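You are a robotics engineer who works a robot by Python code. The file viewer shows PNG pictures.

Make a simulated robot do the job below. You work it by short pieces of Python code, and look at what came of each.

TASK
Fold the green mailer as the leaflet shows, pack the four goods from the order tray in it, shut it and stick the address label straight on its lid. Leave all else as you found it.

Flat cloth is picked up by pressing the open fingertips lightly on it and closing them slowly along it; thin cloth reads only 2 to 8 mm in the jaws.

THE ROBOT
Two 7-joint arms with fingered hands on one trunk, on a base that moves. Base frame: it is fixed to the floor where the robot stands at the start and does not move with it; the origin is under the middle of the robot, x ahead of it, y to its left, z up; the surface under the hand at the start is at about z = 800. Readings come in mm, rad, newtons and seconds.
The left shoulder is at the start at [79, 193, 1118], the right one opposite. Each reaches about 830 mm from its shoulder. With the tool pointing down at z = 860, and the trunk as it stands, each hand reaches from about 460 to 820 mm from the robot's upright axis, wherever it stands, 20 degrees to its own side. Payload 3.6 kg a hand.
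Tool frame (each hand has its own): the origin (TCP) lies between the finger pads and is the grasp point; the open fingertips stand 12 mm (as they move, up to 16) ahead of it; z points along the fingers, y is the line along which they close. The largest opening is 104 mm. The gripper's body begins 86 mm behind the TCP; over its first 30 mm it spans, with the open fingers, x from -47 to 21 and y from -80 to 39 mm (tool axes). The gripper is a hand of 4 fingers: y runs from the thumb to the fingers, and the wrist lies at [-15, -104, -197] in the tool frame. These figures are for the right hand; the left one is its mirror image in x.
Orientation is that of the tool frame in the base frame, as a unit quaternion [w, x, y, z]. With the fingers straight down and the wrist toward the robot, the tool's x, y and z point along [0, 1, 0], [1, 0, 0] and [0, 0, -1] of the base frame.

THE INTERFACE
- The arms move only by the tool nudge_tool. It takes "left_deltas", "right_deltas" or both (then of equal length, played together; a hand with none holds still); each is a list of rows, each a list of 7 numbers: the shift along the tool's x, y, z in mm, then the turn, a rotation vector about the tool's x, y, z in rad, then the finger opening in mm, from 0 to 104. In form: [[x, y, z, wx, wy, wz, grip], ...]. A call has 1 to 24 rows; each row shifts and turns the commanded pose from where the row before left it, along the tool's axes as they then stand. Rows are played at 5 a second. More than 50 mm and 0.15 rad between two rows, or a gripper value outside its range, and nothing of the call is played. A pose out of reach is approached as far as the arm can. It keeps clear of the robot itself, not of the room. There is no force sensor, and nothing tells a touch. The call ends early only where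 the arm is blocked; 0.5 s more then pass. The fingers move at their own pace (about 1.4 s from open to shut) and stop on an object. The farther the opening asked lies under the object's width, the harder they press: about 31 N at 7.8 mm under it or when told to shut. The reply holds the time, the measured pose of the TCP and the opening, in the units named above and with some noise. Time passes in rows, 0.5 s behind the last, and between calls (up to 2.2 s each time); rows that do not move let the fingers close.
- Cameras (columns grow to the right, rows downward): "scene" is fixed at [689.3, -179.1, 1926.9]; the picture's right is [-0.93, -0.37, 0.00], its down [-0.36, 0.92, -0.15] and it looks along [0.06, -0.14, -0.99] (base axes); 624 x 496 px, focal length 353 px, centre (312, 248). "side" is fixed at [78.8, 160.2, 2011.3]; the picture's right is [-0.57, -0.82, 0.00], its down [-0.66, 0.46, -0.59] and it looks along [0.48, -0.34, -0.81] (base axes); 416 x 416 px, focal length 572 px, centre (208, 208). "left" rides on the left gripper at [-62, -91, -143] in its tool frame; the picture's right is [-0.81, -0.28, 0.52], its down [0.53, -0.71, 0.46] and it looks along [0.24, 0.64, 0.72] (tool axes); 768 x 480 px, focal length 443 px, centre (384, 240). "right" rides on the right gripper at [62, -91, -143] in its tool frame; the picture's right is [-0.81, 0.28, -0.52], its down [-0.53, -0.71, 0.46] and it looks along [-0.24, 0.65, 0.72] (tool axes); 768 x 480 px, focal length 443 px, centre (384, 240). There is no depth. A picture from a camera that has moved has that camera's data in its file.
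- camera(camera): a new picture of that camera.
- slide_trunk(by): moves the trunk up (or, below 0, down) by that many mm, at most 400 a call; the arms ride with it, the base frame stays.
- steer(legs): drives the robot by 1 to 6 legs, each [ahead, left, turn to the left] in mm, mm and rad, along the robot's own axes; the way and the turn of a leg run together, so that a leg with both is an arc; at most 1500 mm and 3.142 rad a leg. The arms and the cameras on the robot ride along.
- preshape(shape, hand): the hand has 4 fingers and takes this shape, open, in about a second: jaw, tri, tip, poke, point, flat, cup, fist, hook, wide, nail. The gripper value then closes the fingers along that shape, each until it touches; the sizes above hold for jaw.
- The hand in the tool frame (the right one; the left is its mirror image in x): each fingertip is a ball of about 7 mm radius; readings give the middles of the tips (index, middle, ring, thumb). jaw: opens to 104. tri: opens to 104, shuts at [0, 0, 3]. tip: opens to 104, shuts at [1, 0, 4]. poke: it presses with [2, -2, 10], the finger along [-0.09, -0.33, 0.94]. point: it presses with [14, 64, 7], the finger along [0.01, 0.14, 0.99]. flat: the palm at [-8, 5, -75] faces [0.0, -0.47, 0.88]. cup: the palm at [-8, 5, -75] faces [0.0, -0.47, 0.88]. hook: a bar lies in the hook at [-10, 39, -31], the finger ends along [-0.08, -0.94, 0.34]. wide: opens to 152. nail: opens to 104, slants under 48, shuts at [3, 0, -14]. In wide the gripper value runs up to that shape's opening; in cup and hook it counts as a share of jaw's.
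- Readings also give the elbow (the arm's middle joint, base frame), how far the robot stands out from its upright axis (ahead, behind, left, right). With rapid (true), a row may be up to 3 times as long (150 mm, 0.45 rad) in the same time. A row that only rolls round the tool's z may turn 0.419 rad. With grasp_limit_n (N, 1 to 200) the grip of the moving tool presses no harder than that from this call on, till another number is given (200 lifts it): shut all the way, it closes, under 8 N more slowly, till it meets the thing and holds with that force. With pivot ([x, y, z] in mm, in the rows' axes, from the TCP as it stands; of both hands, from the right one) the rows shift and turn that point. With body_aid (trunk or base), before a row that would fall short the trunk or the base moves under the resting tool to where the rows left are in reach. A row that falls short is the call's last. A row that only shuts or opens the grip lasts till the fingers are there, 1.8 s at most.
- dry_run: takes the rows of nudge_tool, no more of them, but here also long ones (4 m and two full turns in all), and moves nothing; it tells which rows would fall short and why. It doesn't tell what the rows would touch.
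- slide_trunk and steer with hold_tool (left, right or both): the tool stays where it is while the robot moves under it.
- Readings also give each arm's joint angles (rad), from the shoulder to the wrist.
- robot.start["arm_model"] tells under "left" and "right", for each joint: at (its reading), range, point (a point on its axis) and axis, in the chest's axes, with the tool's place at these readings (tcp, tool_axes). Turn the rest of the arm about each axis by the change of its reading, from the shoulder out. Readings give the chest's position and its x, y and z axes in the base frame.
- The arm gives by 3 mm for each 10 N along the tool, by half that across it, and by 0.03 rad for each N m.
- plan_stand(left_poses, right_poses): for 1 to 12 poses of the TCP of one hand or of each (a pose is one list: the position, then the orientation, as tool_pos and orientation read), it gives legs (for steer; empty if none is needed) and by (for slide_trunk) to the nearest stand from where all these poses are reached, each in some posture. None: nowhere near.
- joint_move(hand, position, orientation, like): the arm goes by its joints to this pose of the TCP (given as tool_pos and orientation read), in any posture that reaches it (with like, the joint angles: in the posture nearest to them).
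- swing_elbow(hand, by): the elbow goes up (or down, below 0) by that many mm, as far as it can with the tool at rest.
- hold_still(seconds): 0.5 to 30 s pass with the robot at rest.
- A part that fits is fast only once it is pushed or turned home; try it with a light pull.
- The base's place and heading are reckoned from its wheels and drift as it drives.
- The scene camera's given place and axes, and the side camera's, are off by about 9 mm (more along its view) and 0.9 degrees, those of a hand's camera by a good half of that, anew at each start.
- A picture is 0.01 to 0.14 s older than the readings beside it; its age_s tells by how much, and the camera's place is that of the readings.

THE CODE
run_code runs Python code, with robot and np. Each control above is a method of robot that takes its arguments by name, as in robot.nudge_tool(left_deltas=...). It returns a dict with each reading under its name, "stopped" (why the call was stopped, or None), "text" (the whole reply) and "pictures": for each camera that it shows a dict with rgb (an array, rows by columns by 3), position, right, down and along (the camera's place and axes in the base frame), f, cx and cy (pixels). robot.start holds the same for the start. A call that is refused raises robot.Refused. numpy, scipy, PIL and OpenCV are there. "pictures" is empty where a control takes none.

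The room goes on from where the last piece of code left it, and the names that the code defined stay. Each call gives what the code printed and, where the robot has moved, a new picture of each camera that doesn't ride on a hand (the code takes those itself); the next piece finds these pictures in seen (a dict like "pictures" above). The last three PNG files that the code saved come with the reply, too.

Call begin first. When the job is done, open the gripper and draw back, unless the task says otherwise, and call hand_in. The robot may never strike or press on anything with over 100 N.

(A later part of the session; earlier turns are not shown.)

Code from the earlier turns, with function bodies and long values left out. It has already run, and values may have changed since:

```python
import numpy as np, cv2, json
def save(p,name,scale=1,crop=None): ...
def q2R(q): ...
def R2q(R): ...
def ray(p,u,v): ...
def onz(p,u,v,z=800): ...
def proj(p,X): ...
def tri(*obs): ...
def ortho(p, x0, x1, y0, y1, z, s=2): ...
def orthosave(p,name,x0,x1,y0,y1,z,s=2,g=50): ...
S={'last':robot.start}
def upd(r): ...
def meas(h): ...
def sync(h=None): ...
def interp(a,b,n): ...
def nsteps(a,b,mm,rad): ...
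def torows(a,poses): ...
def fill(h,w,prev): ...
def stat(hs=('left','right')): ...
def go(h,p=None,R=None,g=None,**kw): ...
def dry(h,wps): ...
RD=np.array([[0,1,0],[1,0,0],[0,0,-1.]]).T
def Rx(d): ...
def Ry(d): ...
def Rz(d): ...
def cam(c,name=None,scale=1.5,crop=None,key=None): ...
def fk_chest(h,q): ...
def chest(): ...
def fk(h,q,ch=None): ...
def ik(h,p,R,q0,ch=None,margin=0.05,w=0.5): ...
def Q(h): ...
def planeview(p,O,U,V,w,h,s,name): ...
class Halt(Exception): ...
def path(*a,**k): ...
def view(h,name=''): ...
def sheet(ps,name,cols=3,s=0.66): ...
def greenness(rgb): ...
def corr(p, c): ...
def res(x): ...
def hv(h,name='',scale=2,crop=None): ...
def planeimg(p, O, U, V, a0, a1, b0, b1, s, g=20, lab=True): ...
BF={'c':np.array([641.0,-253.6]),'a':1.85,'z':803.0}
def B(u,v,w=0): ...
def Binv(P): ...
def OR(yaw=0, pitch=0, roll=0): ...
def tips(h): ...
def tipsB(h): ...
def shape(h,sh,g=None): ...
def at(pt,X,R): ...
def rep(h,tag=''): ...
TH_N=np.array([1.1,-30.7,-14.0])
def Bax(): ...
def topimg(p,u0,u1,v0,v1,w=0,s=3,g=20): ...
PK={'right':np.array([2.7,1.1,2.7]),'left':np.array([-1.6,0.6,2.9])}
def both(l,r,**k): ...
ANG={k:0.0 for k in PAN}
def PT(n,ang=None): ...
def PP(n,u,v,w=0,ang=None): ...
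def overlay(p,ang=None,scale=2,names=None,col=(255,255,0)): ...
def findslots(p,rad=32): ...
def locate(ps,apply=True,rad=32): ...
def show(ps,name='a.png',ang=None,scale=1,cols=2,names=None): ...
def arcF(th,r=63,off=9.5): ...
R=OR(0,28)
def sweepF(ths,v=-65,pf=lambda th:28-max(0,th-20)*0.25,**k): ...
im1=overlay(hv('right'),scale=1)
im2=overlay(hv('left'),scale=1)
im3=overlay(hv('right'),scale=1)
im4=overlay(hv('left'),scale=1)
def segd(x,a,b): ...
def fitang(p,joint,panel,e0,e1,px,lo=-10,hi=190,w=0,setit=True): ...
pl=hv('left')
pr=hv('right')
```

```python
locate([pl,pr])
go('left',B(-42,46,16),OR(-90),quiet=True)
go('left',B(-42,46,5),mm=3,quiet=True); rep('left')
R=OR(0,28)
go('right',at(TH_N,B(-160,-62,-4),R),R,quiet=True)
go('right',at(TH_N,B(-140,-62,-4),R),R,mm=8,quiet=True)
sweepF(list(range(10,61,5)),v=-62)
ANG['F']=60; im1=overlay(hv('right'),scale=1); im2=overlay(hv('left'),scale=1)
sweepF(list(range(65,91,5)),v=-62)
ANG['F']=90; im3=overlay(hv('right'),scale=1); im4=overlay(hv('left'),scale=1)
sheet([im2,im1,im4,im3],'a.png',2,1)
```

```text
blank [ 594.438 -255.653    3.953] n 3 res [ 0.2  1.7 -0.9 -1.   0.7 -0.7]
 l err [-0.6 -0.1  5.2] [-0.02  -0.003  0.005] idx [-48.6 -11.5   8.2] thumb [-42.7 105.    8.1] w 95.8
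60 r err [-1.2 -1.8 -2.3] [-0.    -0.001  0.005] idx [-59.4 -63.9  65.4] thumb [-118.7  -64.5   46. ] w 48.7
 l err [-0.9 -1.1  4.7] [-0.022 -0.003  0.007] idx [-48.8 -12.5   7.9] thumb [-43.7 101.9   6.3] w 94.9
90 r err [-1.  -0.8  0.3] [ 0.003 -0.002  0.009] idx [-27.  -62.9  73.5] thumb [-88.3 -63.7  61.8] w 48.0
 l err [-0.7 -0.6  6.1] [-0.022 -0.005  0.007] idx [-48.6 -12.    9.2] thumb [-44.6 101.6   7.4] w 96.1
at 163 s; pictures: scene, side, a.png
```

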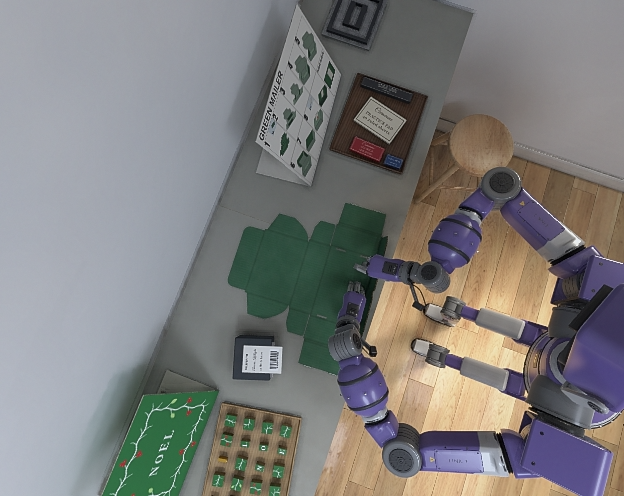

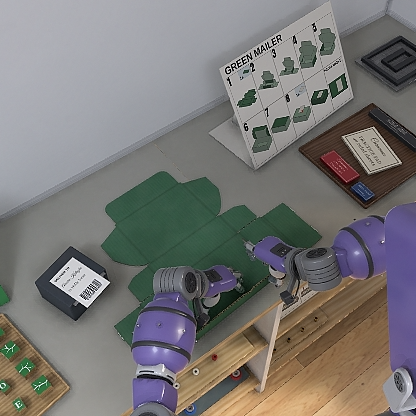

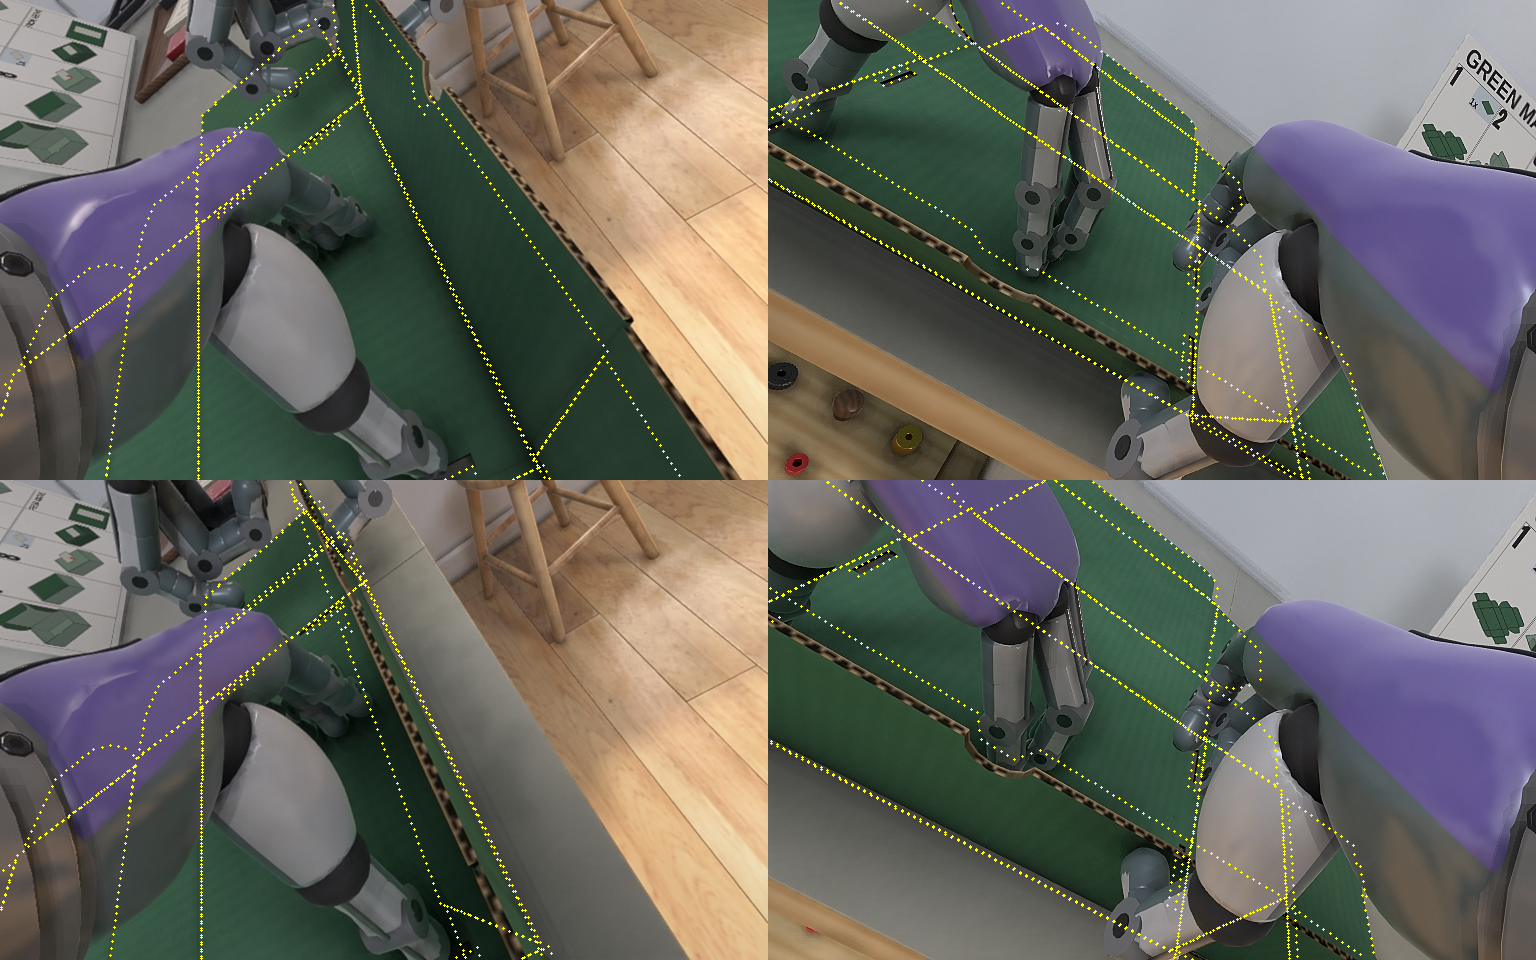

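```python
pl=hv('left'); fitang(pl,'F','F',(-149,11),(-149,115),(440,310),w=-1.5)
sweepF([80,70,60,50,40,35],v=-62)
pl=hv('left'); pr=hv('right'); locate([pl,pr],apply=False); ANG['F']=55; show([pl,pr])
```

```text
F angle 83.5 resid 1.2
35 r err [-0.2 -0.2 -0.9] [0.002 0.003 0.007] idx [-78.  -62.4  51.5] thumb [-133.8  -63.7   26.6] w 47.8
 l err [0.6 0.3 4.1] [-0.022 -0.003  0.007] idx [-47.2 -11.2   7.3] thumb [-41.7 106.9   7. ] w 102.6
blank [ 597.951 -255.13     4.687] n 2 res [ 0.2  0.9 -0.2 -0.9]
at 166 s; pictures: scene, side, a.png
```

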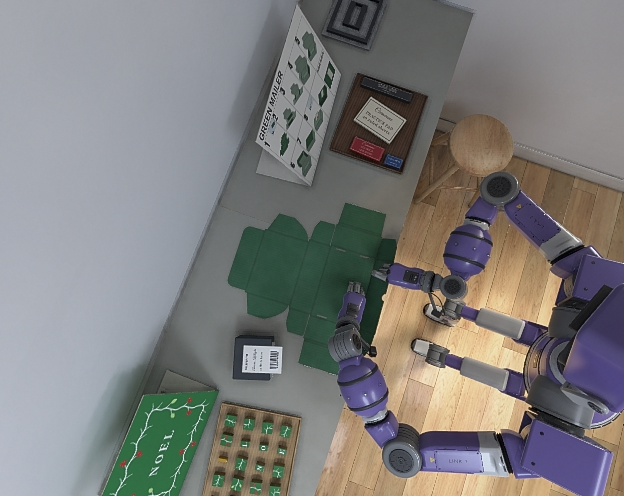

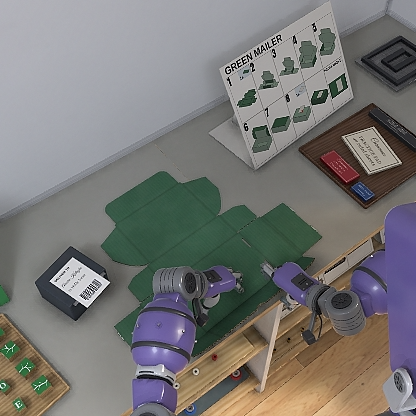

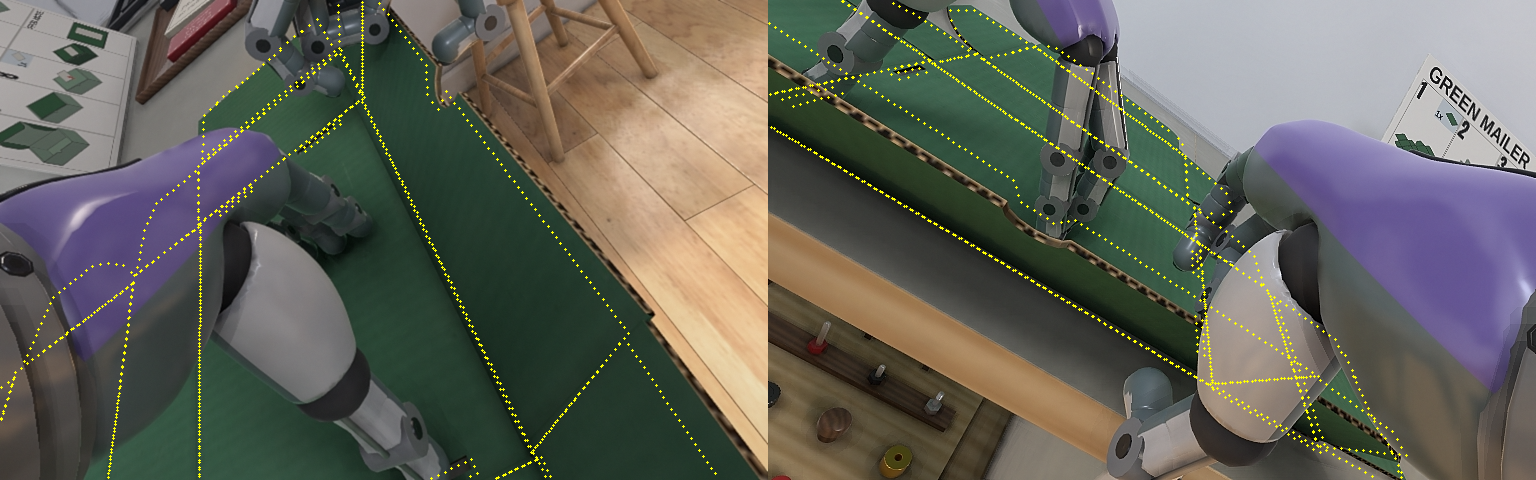

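```python
locate([pl,pr]); fitang(pl,'F','F',(-149,11),(-149,115),(570,215),w=-1.5)
go('right',at(TH_N,B(-165,-62,30),OR(0,28)),quiet=True)
go('right',at(TH_N,B(-165,-62,100),OR(0,28)),quiet=True)
go('left',B(-42,46,25),quiet=True)
go('left',B(25,35,20),OR(-90),quiet=True)
go('left',B(25,35,5),mm=3,quiet=True); rep('left')
shape('right','poke',0)
R=OR(0,42)
go('right',at(PK['right'],B(-150,-15,100),R),R)
go('right',at(PK['right'],B(-145,-15,42),R),R)
pl=hv('left'); pr=hv('right'); show([pl,pr])
```

```text
blank [ 597.951 -255.13     4.687] n 2 res [ 0.2  0.9 -0.2 -0.9]
F angle 46.5 resid 0.3
 l err [-0.2  1.8  6.3] [-0.014 -0.001  0.004] idx [ 18.9 -20.5   9. ] thumb [24.8 96.5  8.5] w 98.3
right pos [ 445.9 -287.   905.9] err [-1.4 -1.8  1.6] rot err [-0.     0.002  0.002] w 0.1 poke elbow [330.4, -592.2, 995.8] q [1.7, 0.548, -1.843, 2.489, -0.401, -1.902, 1.635]
right pos [ 452.7 -287.2  846.7] err [ 0.4 -2.4  0.4] rot err [-0.003  0.002  0.008] w 0.1 poke elbow [321.8, -595.1, 974.3] q [1.632, 0.553, -1.944, 2.344, -0.515, -1.799, 1.738]
at 176 s; pictures: scene, side, a.png
```

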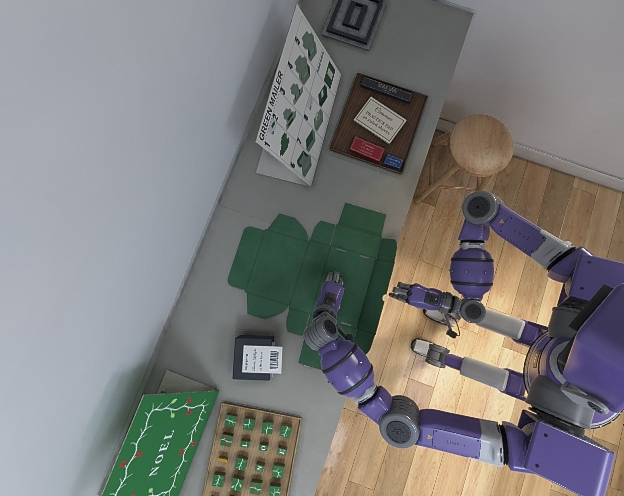

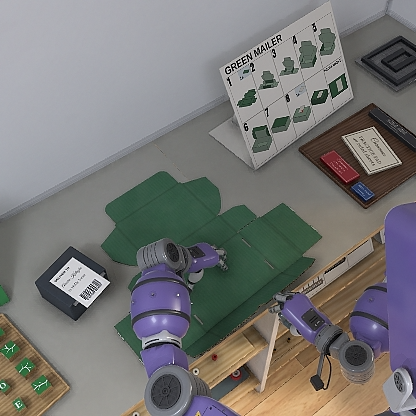

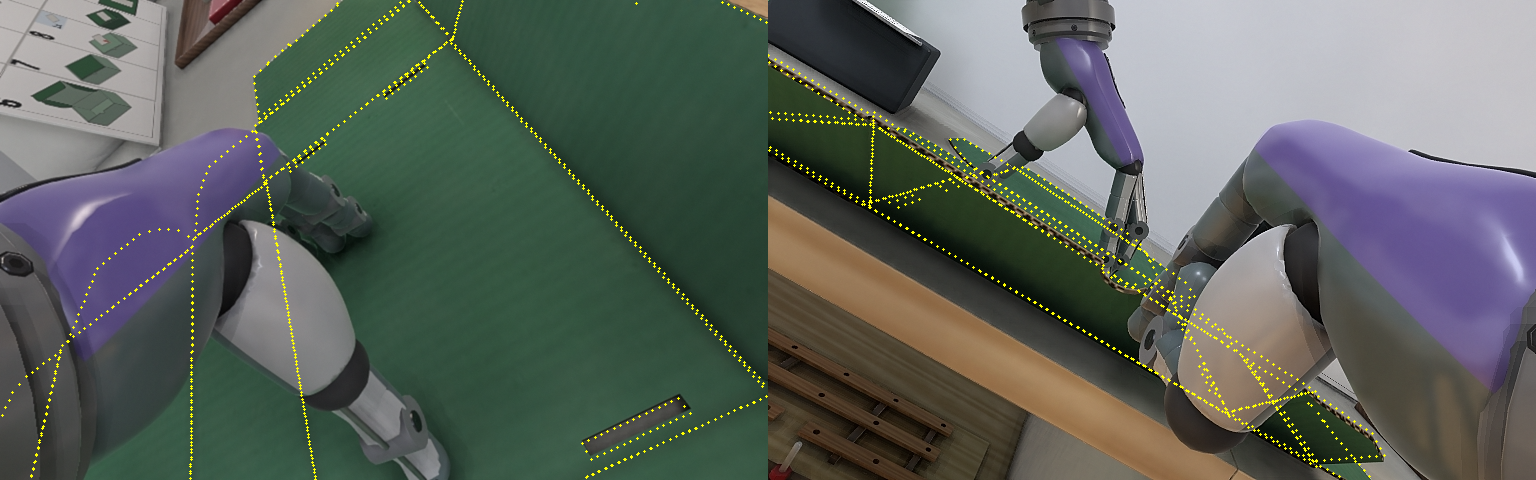

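```python
def pokeF(ths,v=-22,r=62,pitch=lambda th:42-max(0,th-70)*0.25):
    wp=[]
    for th in ths:
        u,w=arcF(th,r,9); R=OR(0,pitch(th)); wp.append((at(PK['right'],B(u,v,w),R),R))
    path(Rr=wp,quiet=True); rep('right',ths[-1]); rep('left')
pokeF(list(range(45,101,5)))
pokeF(list(range(104,129,4)))
pl=hv('left'); ANG['F']=122; im1=overlay(pl,scale=1); pA=pl
upd(robot.hold_still(seconds=2))
pokeF([120,110,100,90,80,70,62])
pl=hv('left'); pr=hv('right'); ANG['F']=82
sheet([im1,overlay(pl,scale=1),overlay(pr,scale=1)],'a.png',2,1)
```

```text
100 r err [-2.5 -1.1  0.5] [ 0.001 -0.     0.006] idx [-80.6 -23.1  61.2] thumb [-105.2  -19.6   95.8] w 0.1
 l err [-0.3  1.   5.2] [-0.018 -0.003  0.004] idx [ 18.7 -21.3   8.1] thumb [24.5 95.7  8.4] w 99.3
128 r err [-1.1 -0.3  2.9] [0.001 0.    0.007] idx [-47.8 -23.4  55.9] thumb [-70.3 -19.   93.2] w 0.1
 l err [0.3 1.2 4.8] [-0.022 -0.003  0.004] idx [ 19.3 -21.2   8. ] thumb [25.1 95.8  7.8] w 98.6
62 r err [-0.2 -0.8  0.7] [-0.002  0.     0.01 ] idx [-113.3  -23.4   50.2] thumb [-146.   -19.6   80. ] w 0.1
 l err [0.4 1.  5.3] [-0.024 -0.003  0.004] idx [ 19.4 -21.4   8.6] thumb [25.2 95.6  8.2] w 99.3
at 184 s; pictures: scene, side, a.png
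```

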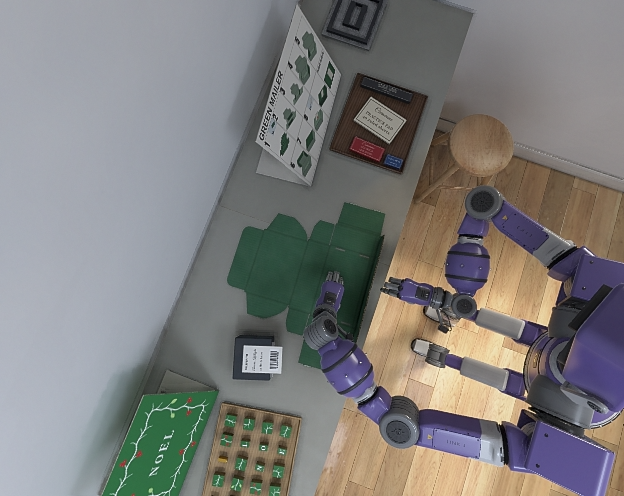

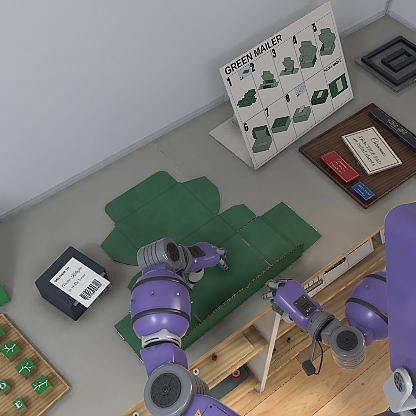

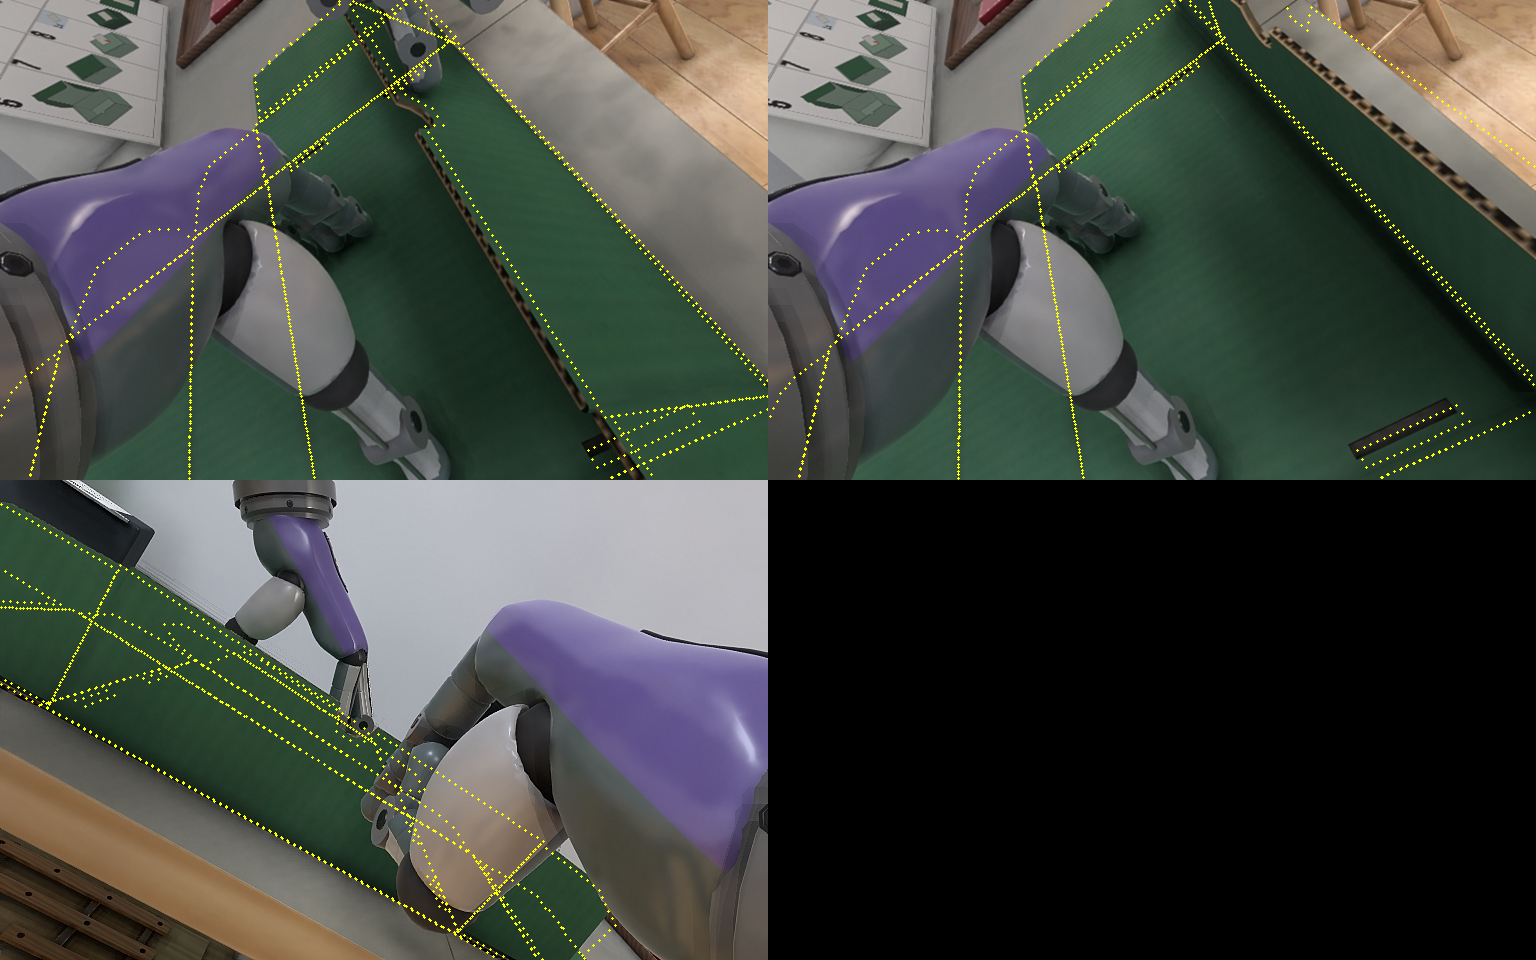

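```python
locate([pl],apply=False)
fitang(pA,'F','F',(-149,11),(-149,115),(500,270),w=-1.5)
fitang(pl,'F','F',(-149,11),(-149,115),(1400-768,140),w=-1.5)
print(pl['position'],Binv(pl['position']))
```

```text
blank [ 598.524 -255.266    5.912] n 1 res [-0. -0.]
F angle 126.0 resid 0.7
F angle 92.5 resid 1.0
[ 545.92  -123.55   962.174] [-41.106 135.392 159.174]
at 184 s; pictures: none, as the robot has not moved
```

```python
ANG['F']=91
go('left',B(25,35,40),quiet=True)
go('right',at(PK['right'],B(-125,-60,130),OR(0,25)),OR(0,25),quiet=True)
go('left',B(-10,150,190),OR(-35,35),quiet=True)
go('right',B(70,-90,150),OR(55,0),quiet=True)
shots=[]
for sh,g in [('flat',None),('flat',0),('hook',None),('tip',40)]:
    if S['last']['right_shape']!=sh: shape('right',sh)
    if g is not None: go('right',g=g,quiet=True)
    print(sh,g,S['last']['right_width'],S['last']['right_fingertips'])
    shots.append((sh,g,hv('left'),hv('right')))
P,R=meas('right')
ims=[planeimg(s_[2],P+R[:,0]*4,R[:,1],R[:,2],130,-110,-200,30,1.6) for s_ in shots]
sheet(ims,'a.png',4,1)
sheet([s_[3] for s_ in shots],'b.png',2,0.8)
```

```text
flat None 0.1 [[8.6, 92.2, -20.5], [-11.4, 103.8, -15.4], [-32.5, 92.2, -17.5], [43.8, 54.4, -46.6]]
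flat 0 0.1 [[10.8, 95.2, -23.2], [-11.3, 105.8, -18.6], [-32.6, 97.4, -23.9], [41.0, 55.5, -45.6]]
hook None 39.9 [[8.3, 33.4, -17.2], [-9.8, 40.7, -7.5], [-27.8, 36.4, -14.4], [48.8, 50.3, -43.2]]
tip 40 37.7 [[-0.5, 27.8, 3.3], [-8.5, -2.7, -48.2], [-25.5, -6.9, -54.8], [0.0, -27.4, 3.2]]
at 197 s; pictures: scene, side, a.png, b.png
```

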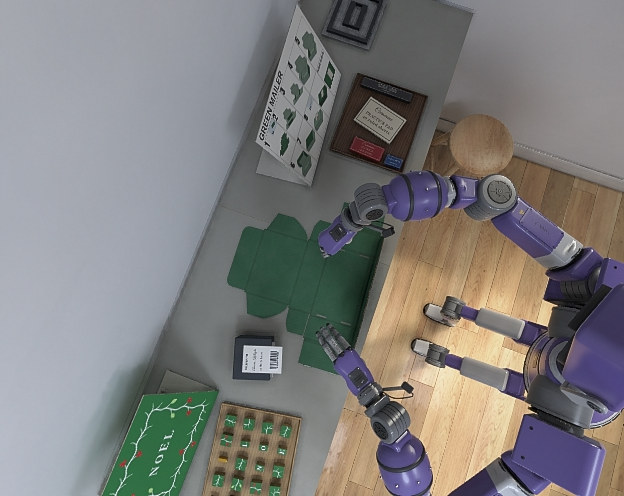

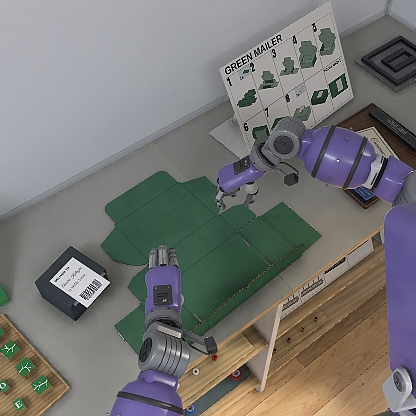

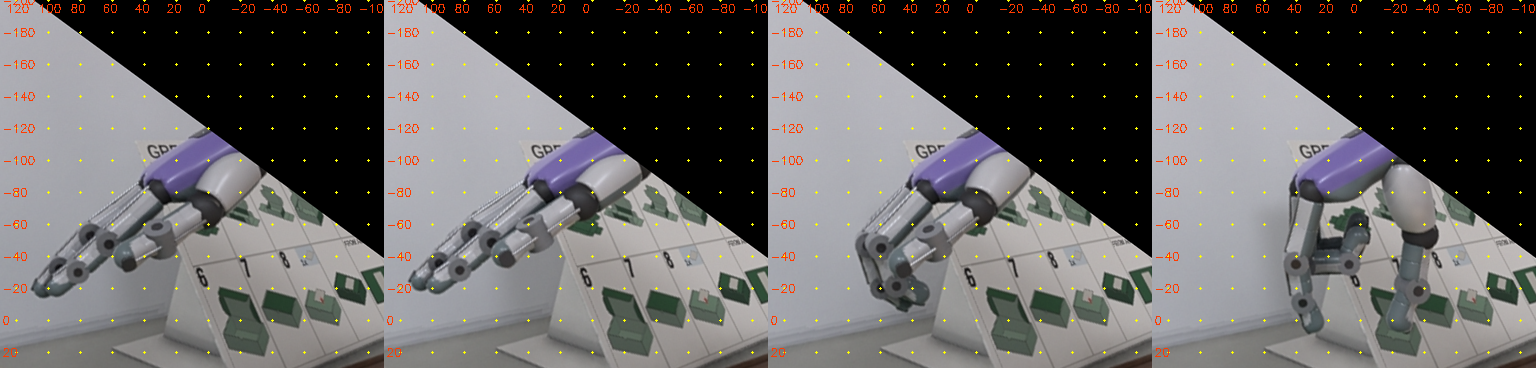

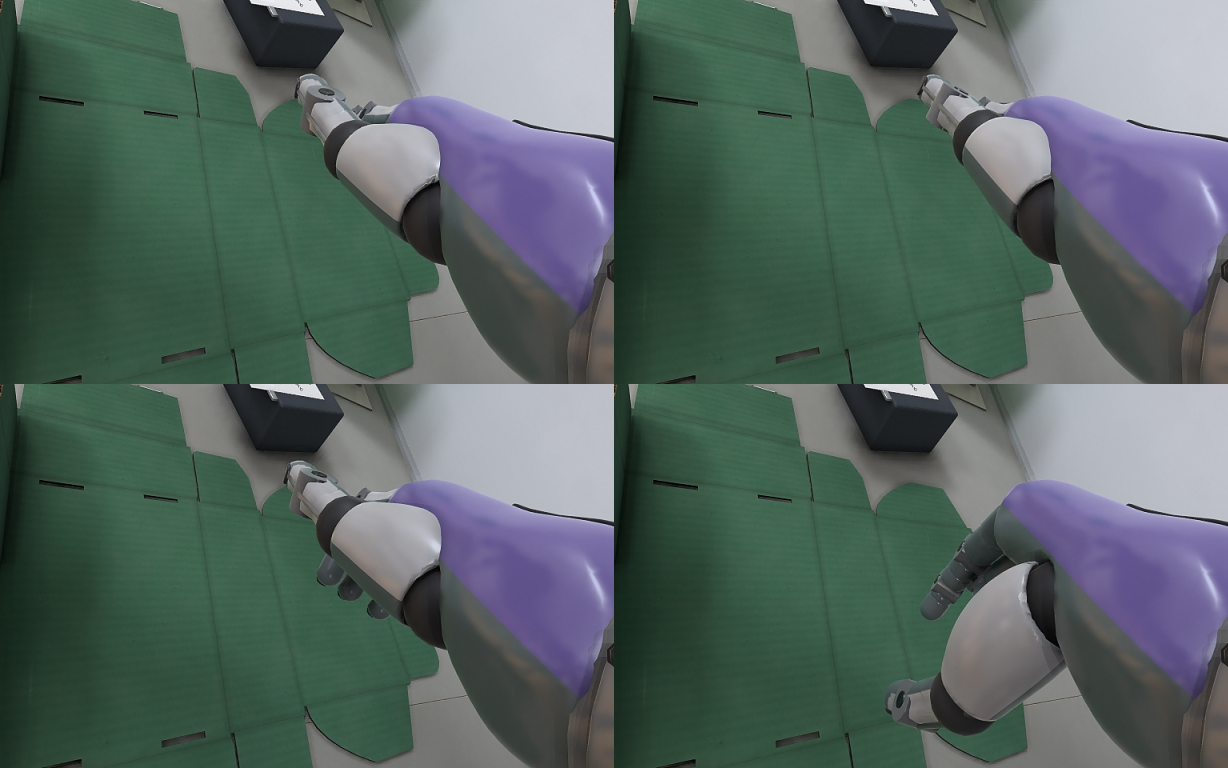

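```python
FD=np.array([0,0.76,0.65]);FD/=np.linalg.norm(FD); FN=np.array([0,-FD[2],FD[1]])
FT=np.array([-11.3,104,-17.])  # middle tip, flat
def Rblank(): return Rz(BF['a'])
def paddleR(th,yaw,slope):
    # palm toward the panel (angle th), fingers toward +v, turned by yaw toward the panel's far end, sloping away from the panel toward the tips
    t=np.radians(th); rh=np.array([np.cos(t),0,np.sin(t)]); n=np.array([-np.sin(t),0,np.cos(t)]); v=np.array([0,1.,0])
    y=np.radians(yaw); s=np.radians(slope)
    f0=np.cos(y)*v+np.sin(y)*rh; f=np.cos(s)*f0-np.sin(s)*n; npm=np.cos(s)*n+np.sin(s)*f0
    M=np.c_[np.cross(f,npm),f,npm]; Mt=np.c_[[1,0,0],FD,FN]
    return Rblank()@M@Mt.T
def lidpt(thK,bend,r,v,off):
    an=dict(ANG); an['K']=thK; an['lid']=bend
    return B(*PP('lid',76.4+r,v,-off,an))
save_c=BF['c'].copy(); save_a=BF['a']; BF['c']=np.array([535.,-260]); BF['a']=2
c0,C0=chest()
for dx,dy in [(0,0),(50,0),(80,0),(80,-60)]:
    ch=(c0+[dx,dy,0],C0); print('base',dx,dy)
    q=np.array([2.0,0.7,-1.3,1.0,0.3,-1.0,0.5])
    for thK,bend,yaw,sl,r in [(125,12,-10,-5,115),(90,15,-5,0,125),(60,17,5,0,135),(30,17,15,5,140),(0,8,20,28,142),(0,0,20,20,142)]:
        R=paddleR(thK+bend,yaw,sl); P=at(FT,lidpt(thK,bend,r,-105,10 if thK else -6),R)
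        q,e1,e2=ik('right',P,R,q,ch,w=0.3); pts=fk('right',q,ch)[2]
        print(thK,q.round(2),round(e1,1),round(e2,3),'wrist',pts[6].round(0),pts[5].round(0),'elbow',pts[3].round(0))
    q,e1,e2=ik('left',B(-58,-70,8),OR(0,0),np.array([1.7,0.6,-1.3,2.1,0.5,-1.5,1.4]),ch); print('left',q.round(2),e1,e2)
BF['c']=save_c; BF['a']=save_a
```

```text
base 0 0
125 [ 1.19  0.65 -0.37  1.22  1.99 -1.67 -0.67] 0.0 0.0 wrist [ 537. -584.  927.] [ 543. -636.  946.] elbow [ 254. -636.  928.]
90 [ 1.54  0.46 -0.45  0.61  2.03 -1.92 -0.33] 0.0 0.0 wrist [ 604. -584.  940.] [ 616. -637.  948.] elbow [ 334. -581.  981.]
60 [ 1.68  0.34 -0.35  0.19  2.05 -1.94 -0.  ] 32.0 0.15 wrist [ 615. -581.  920.] [ 620. -636.  916.] elbow [ 361. -549. 1012.]
30 [ 1.59  0.29 -0.19  0.19  2.1  -1.68  0.5 ] 33.2 0.178 wrist [ 617. -566.  879.] [ 605. -618.  867.] elbow [ 354. -540.  987.]
0 [ 1.73  0.25 -0.33  0.19  1.78 -1.32  1.28] 8.3 0.045 wrist [ 663. -534.  926.] [ 643. -583.  939.] elbow [ 373. -522. 1024.]
0 [ 1.68  0.25 -0.23  0.19  1.78 -1.33  1.37] 20.0 0.109 wrist [ 656. -539.  907.] [ 634. -589.  917.] elbow [ 369. -525. 1012.]
left [ 1.64  0.21 -1.44  1.88  0.47 -1.74  1.53] 0.0005058395593040196 4.304947166820245e-06
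base 50 0
125 [ 0.99  0.74 -0.28  1.49  2.03 -1.6  -0.6 ] 0.0 0.0 wrist [ 537. -584.  927.] [ 543. -636.  946.] elbow [ 257. -659.  913.]
90 [ 1.28  0.6  -0.39  1.08  2.16 -1.79 -0.15] 0.0 0.0 wrist [ 604. -584.  940.] [ 616. -637.  948.] elbow [ 327. -622.  937.]
60 [ 1.68  0.43 -1.15  0.28  2.81 -1.96 -0.09] 8.1 0.039 wrist [ 654. -581.  908.] [ 664. -635.  902.] elbow [ 403. -560. 1001.]
30 [ 1.59  0.35 -0.85  0.19  2.74 -1.77  0.41] 13.3 0.068 wrist [ 653. -570.  866.] [ 647. -623.  852.] elbow [ 399. -542.  979.]
0 [ 1.63  0.59 -1.14  0.81  2.6  -1.04  1.35] 0.0 0.0 wrist [ 678. -538.  921.] [ 659. -589.  933.] elbow [ 378. -607.  997.]
0 [ 1.67  0.39 -1.09  0.33  2.67 -1.33  1.29] 0.0 0.0 wrist [ 690. -551.  895.] [ 673. -603.  902.] elbow [ 406. -550.  998.]
left [ 1.59  0.2  -1.47  2.03  0.43 -1.87  1.62] 0.0005866821409212376 5.224767473154844e-06
base 80 0
125 [ 0.86  0.77 -0.2   1.62  2.04 -1.58 -0.57] 0.0 0.0 wrist [ 537. -584.  927.] [ 543. -636.  946.] elbow [ 258. -667.  907.]
90 [ 1.16  0.66 -0.33  1.27  2.19 -1.75 -0.1 ] 0.0 0.0 wrist [ 604. -584.  940.] [ 616. -637.  948.] elbow [ 328. -637.  923.]
60 [ 1.45  0.44 -0.41  0.6   2.26 -1.96  0.12] 0.0 0.0 wrist [ 667. -581.  904.] [ 679. -634.  896.] elbow [ 402. -577.  957.]
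30 [ 1.55  0.33 -0.52  0.19  2.43 -1.85  0.41] 0.8 0.004 wrist [ 674. -572.  858.] [ 671. -625.  843.] elbow [ 426. -543.  974.]
0 [ 1.39  0.63 -0.74  1.06  2.24 -1.04  1.55] 0.0 0.0 wrist [ 678. -538.  921.] [ 659. -589.  933.] elbow [ 373. -622.  956.]
0 [ 1.42  0.53 -0.71  0.81  2.32 -1.19  1.5 ] 0.0 0.0 wrist [ 690. -551.  895.] [ 673. -603.  902.] elbow [ 389. -597.  954.]
left [ 1.56  0.18 -1.49  2.11  0.41 -1.95  1.67] 0.0007176999656447606 5.98602616378358e-06
base 80 -60
125 [ 0.91  0.76 -0.37  1.72  2.02 -1.4  -0.5 ] 0.0 0.0 wrist [ 537. -584.  927.] [ 543. -636.  946.] elbow [ 270. -722.  907.]
90 [ 1.17  0.63 -0.47  1.38  2.21 -1.57 -0.07] 0.0 0.0 wrist [ 604. -584.  940.] [ 616. -637.  948.] elbow [ 333. -689.  919.]
60 [ 1.38  0.42 -0.51  0.8   2.33 -1.77  0.17] 0.0 0.0 wrist [ 667. -581.  904.] [ 679. -634.  896.] elbow [ 393. -628.  938.]
30 [ 1.37  0.33 -0.49  0.6   2.44 -1.6   0.52] 0.0 0.0 wrist [ 675. -572.  857.] [ 672. -625.  842.] elbow [ 398. -604.  930.]
0 [ 1.36  0.53 -0.71  1.15  2.09 -0.94  1.66] 0.0 0.0 wrist [ 678. -538.  921.] [ 659. -589.  933.] elbow [ 378. -657.  940.]
0 [ 1.37  0.45 -0.66  0.93  2.2  -1.07  1.59] 0.0 0.0 wrist [ 690. -551.  895.] [ 673. -603.  902.] elbow [ 388. -636.  936.]
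left [ 1.55  0.39 -1.48  2.27  0.41 -1.91  1.64] 0.0006928698881598567 5.233422966760617e-06
at 197 s; pictures: none, as the robot has not moved
```

```python
both((B(-40,150,190),OR(-25,0)),(B(-30,-190,190),OR(25,0)),quiet=True)
r=upd(robot.steer(legs=[[70,-50,0]])); print(r['robot x, y, heading'],r['stopped']); sync()
both((B(-10,110,170),OR(-30,-10)),(B(-10,-170,170),OR(30,-10)))
pl=hv('left'); pr=hv('right'); locate([pl,pr],rad=40); show([pl,pr])
```

```text
[69.8, -317.6, 0.006] None
left pos [ 579.1 -145.   974. ] err [0.1 1.3 1. ] rot err [-0.003 -0.006 -0.   ] w 99.1 jaw elbow [358.8, 109.9, 1077.7] q [1.836, 0.899, -0.993, 1.977, 1.292, -1.557, 0.529]
right pos [ 600.4 -424.3  972.6] err [-1.5  1.1 -0.4] rot err [-0.    -0.001 -0.001] w 38.0 tip elbow [381.7, -711.4, 1169.6] q [2.34, 0.805, -1.651, 1.848, 1.527, -1.18, 0.478]
blank [ 601.105 -257.462    5.392] n 8 res [-0.4 -0.2 -0.5 -0.1  0.2 -0.2 -0.1  0.   0.   0.2 -0.   0.3  0.2 -0.   0.6  0.1]
at 201 s; pictures: scene, side, a.png
```

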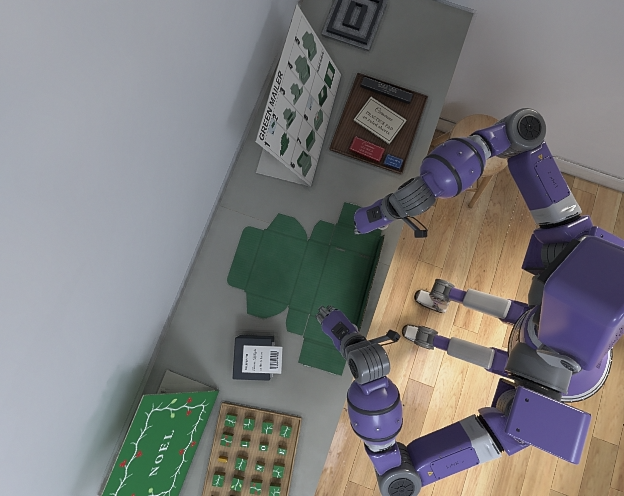

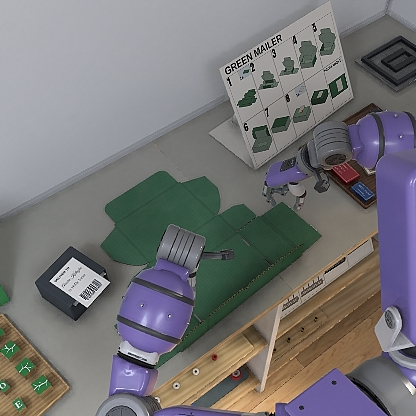

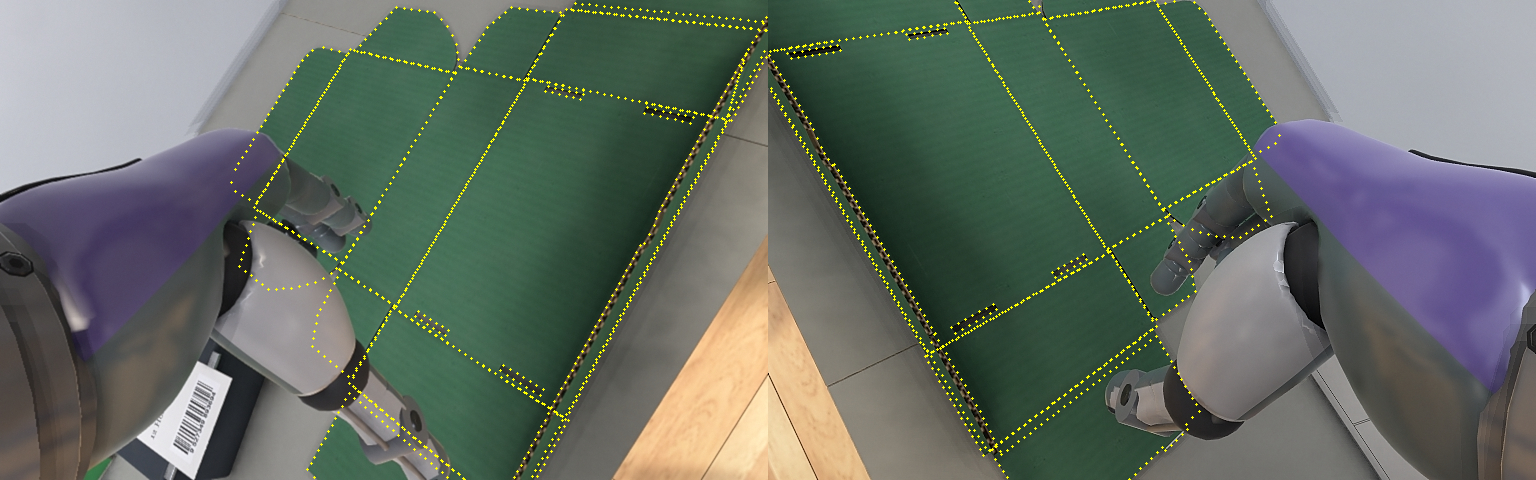

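```python
E=[onz(pl,615,478),onz(pl,767,238),onz(pr,0,282),onz(pr,86,478)]; print(np.array(E).round(1))
go('right',B(0,-260,190),OR(30,0),quiet=True)
go('left',B(-77,-40,130),OR(0,0),50)
go('left',B(-77,-40,50),mm=12,quiet=True); rep('left')
go('left',g=0,quiet=True,grasp_limit_n=20); rep('left')
pl=hv('left'); pr=hv('right'); show([pl,pr])
```

```text
[[ 474.3 -136.9  800. ]
 [ 480.3 -314.8  800. ]
 [ 476.4 -301.4  800. ]
 [ 477.4 -427.6  800. ]]
left pos [ 529.5 -305.5  935.1] err [ 1.3 -1.   2.1] rot err [0.003 0.003 0.002] w 46.8 jaw elbow [443.2, -18.0, 1076.7] q [1.939, 0.428, -1.367, 2.183, 0.855, -1.887, 1.655]
 l err [1.1 0.5 0.5] [0.001 0.001 0.001] idx [-43.9 -45.4  46.8] thumb [-109.4  -39.    47.6] w 49.6
 l err [1.1 0.6 0.6] [-0.     0.003 -0.001] idx [-74.4 -44.9  46.8] thumb [-84.5 -39.2  47.9] w 0.1
at 209 s; pictures: scene, side, a.png
```

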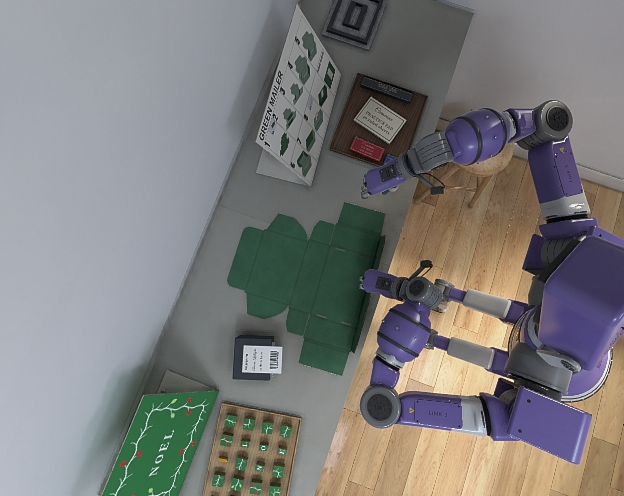

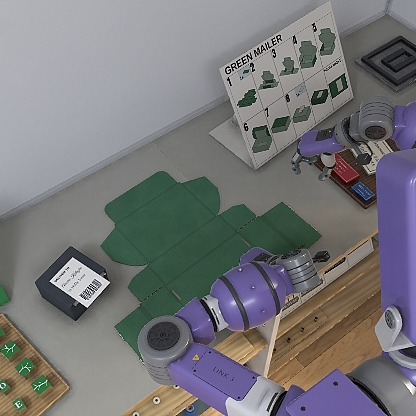

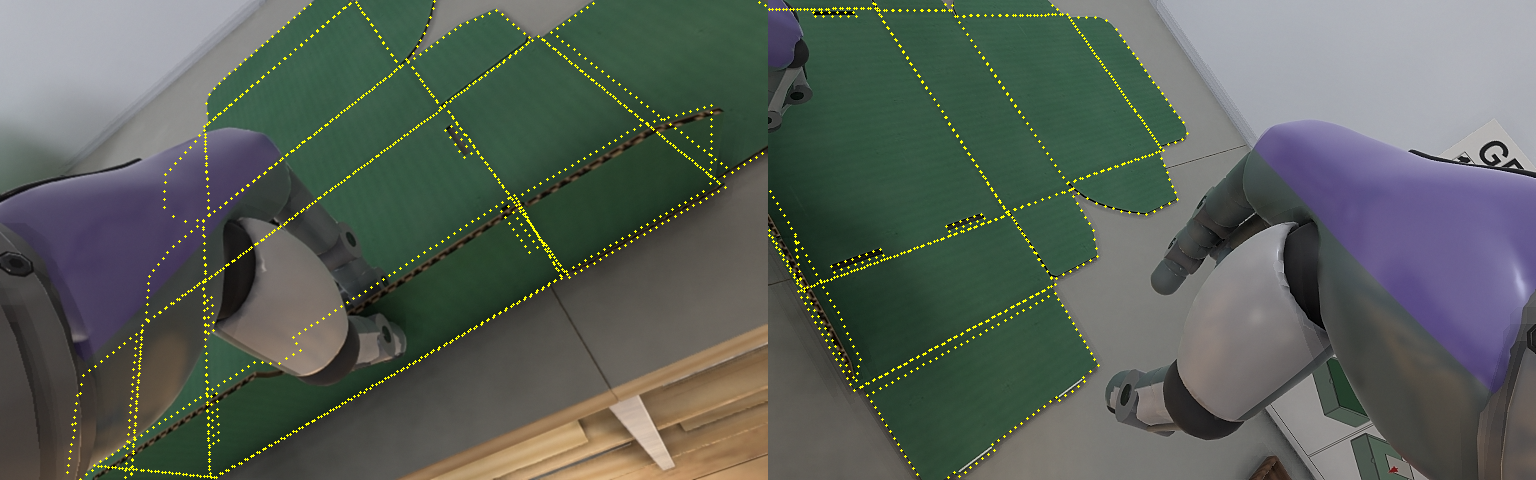

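```python
old=dict(BF); BF['c']=np.array([538.,-260.]); BF['a']=2.0
go('left',B(-77,-40,51),OR(0,0),mm=5,quiet=True); rep('left')
go('right',B(0,-200,190),OR(30,0),quiet=True)
pl=hv('left'); pr=hv('right'); locate([pr],rad=45); show([pl,pr])
```

```text
l err [0.1 0.9 2. ] [-0.007 -0.002  0.003] idx [-73.4 -46.1  49.6] thumb [-86.2 -40.6  50. ] w 0.1
blank [ 534.886 -255.376    3.87 ] n 3 res [-0.  -0.6 -0.5  0.3  0.6  0.3]
at 213 s; pictures: scene, side, a.png
```

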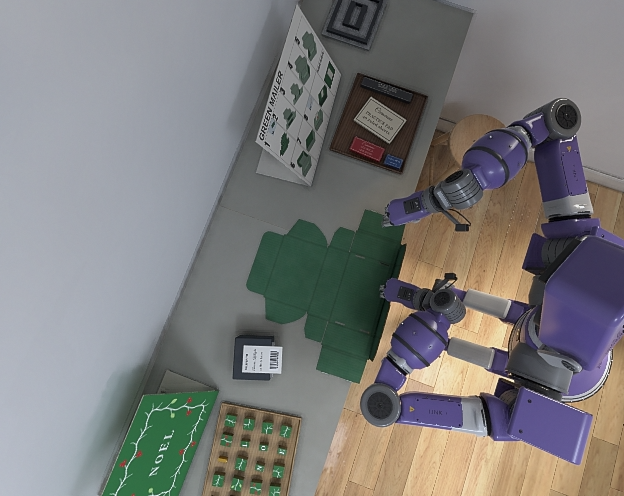

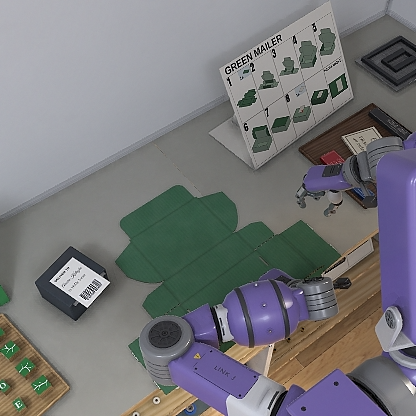

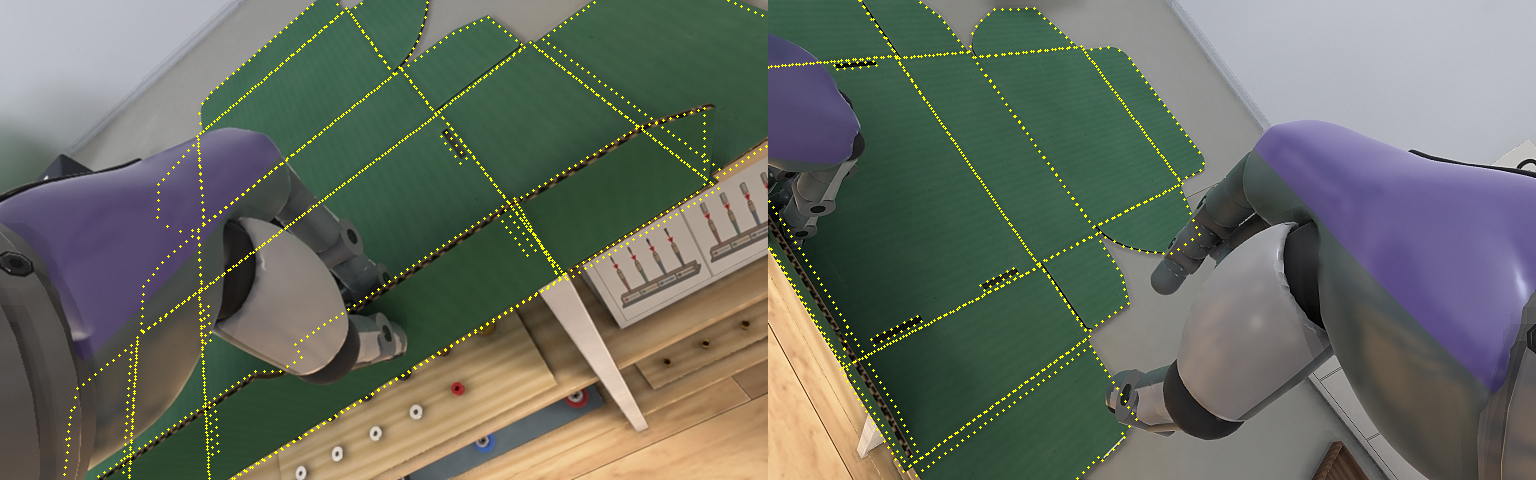

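```python
go('right',(600,-850,1000),Rz(0)@Ry(5)@RD)
t1=hv('right','a.png')
go('right',(680,-860,980),Rz(35)@Ry(0)@RD)
t2=hv('right','b.png')
```

```text
right pos [ 600.3 -848.8 1000.1] err [0.3 1.2 0.1] rot err [0.002 0.002 0.007] w 38.0 tip elbow [241.1, -805.3, 1139.5] q [2.21, 1.37, -1.424, 1.264, 1.583, -1.253, -0.119]
right hand would fall short: row 6 (row 6: the arm is stretched; short by 14.0 mm and 0.105 rad; no clear posture reaches the last pose from here; it does with the base 100.0 mm ahead and 0.0 to the left; it does with the tool turned by [-0.087, -0.524, 0.0] rad about the base axes; with body_aid the robot looks for a place from which the rows are in reach)
right fingertips at the last pose, as now bent (base frame): [[702.0, -844.0, 977.0], [681.0, -869.0, 1028.0], [688.0, -884.0, 1037.0], [657.0, -875.0, 978.0]]
Traceback (most recent call last):
  File "code40", line 4, in <module>
    go('right',(680,-860,980),Rz(35)@Ry(0)@RD)
    ~~^^^^^^^^^^^^^^^^^^^^^^^^^^^^^^^^^^^^^^^^
  File "code3", line 61, in go
    return path(**{('L' if h=='left' else 'Rr'):[(p,R,g)]},**kw)
  File "code10", line 8, in path
    with contextlib.redirect_stdout(buf): return _old(*a,**k)
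                                                 ~~~~^^^^^^^^
  File "code9", line 21, in path
    print(d['text'][:900]); raise Halt('dry run falls short (chunk at row %d of %d)'%(s,N))
                            ^^^^^^^^^^^^^^^^^^^^^^^^^^^^^^^^^^^^^^^^^^^^^^^^^^^^^^^^^^^^^^^
Halt: dry run falls short (chunk at row 0 of 6)
at 216 s; pictures: scene, side, a.png
```

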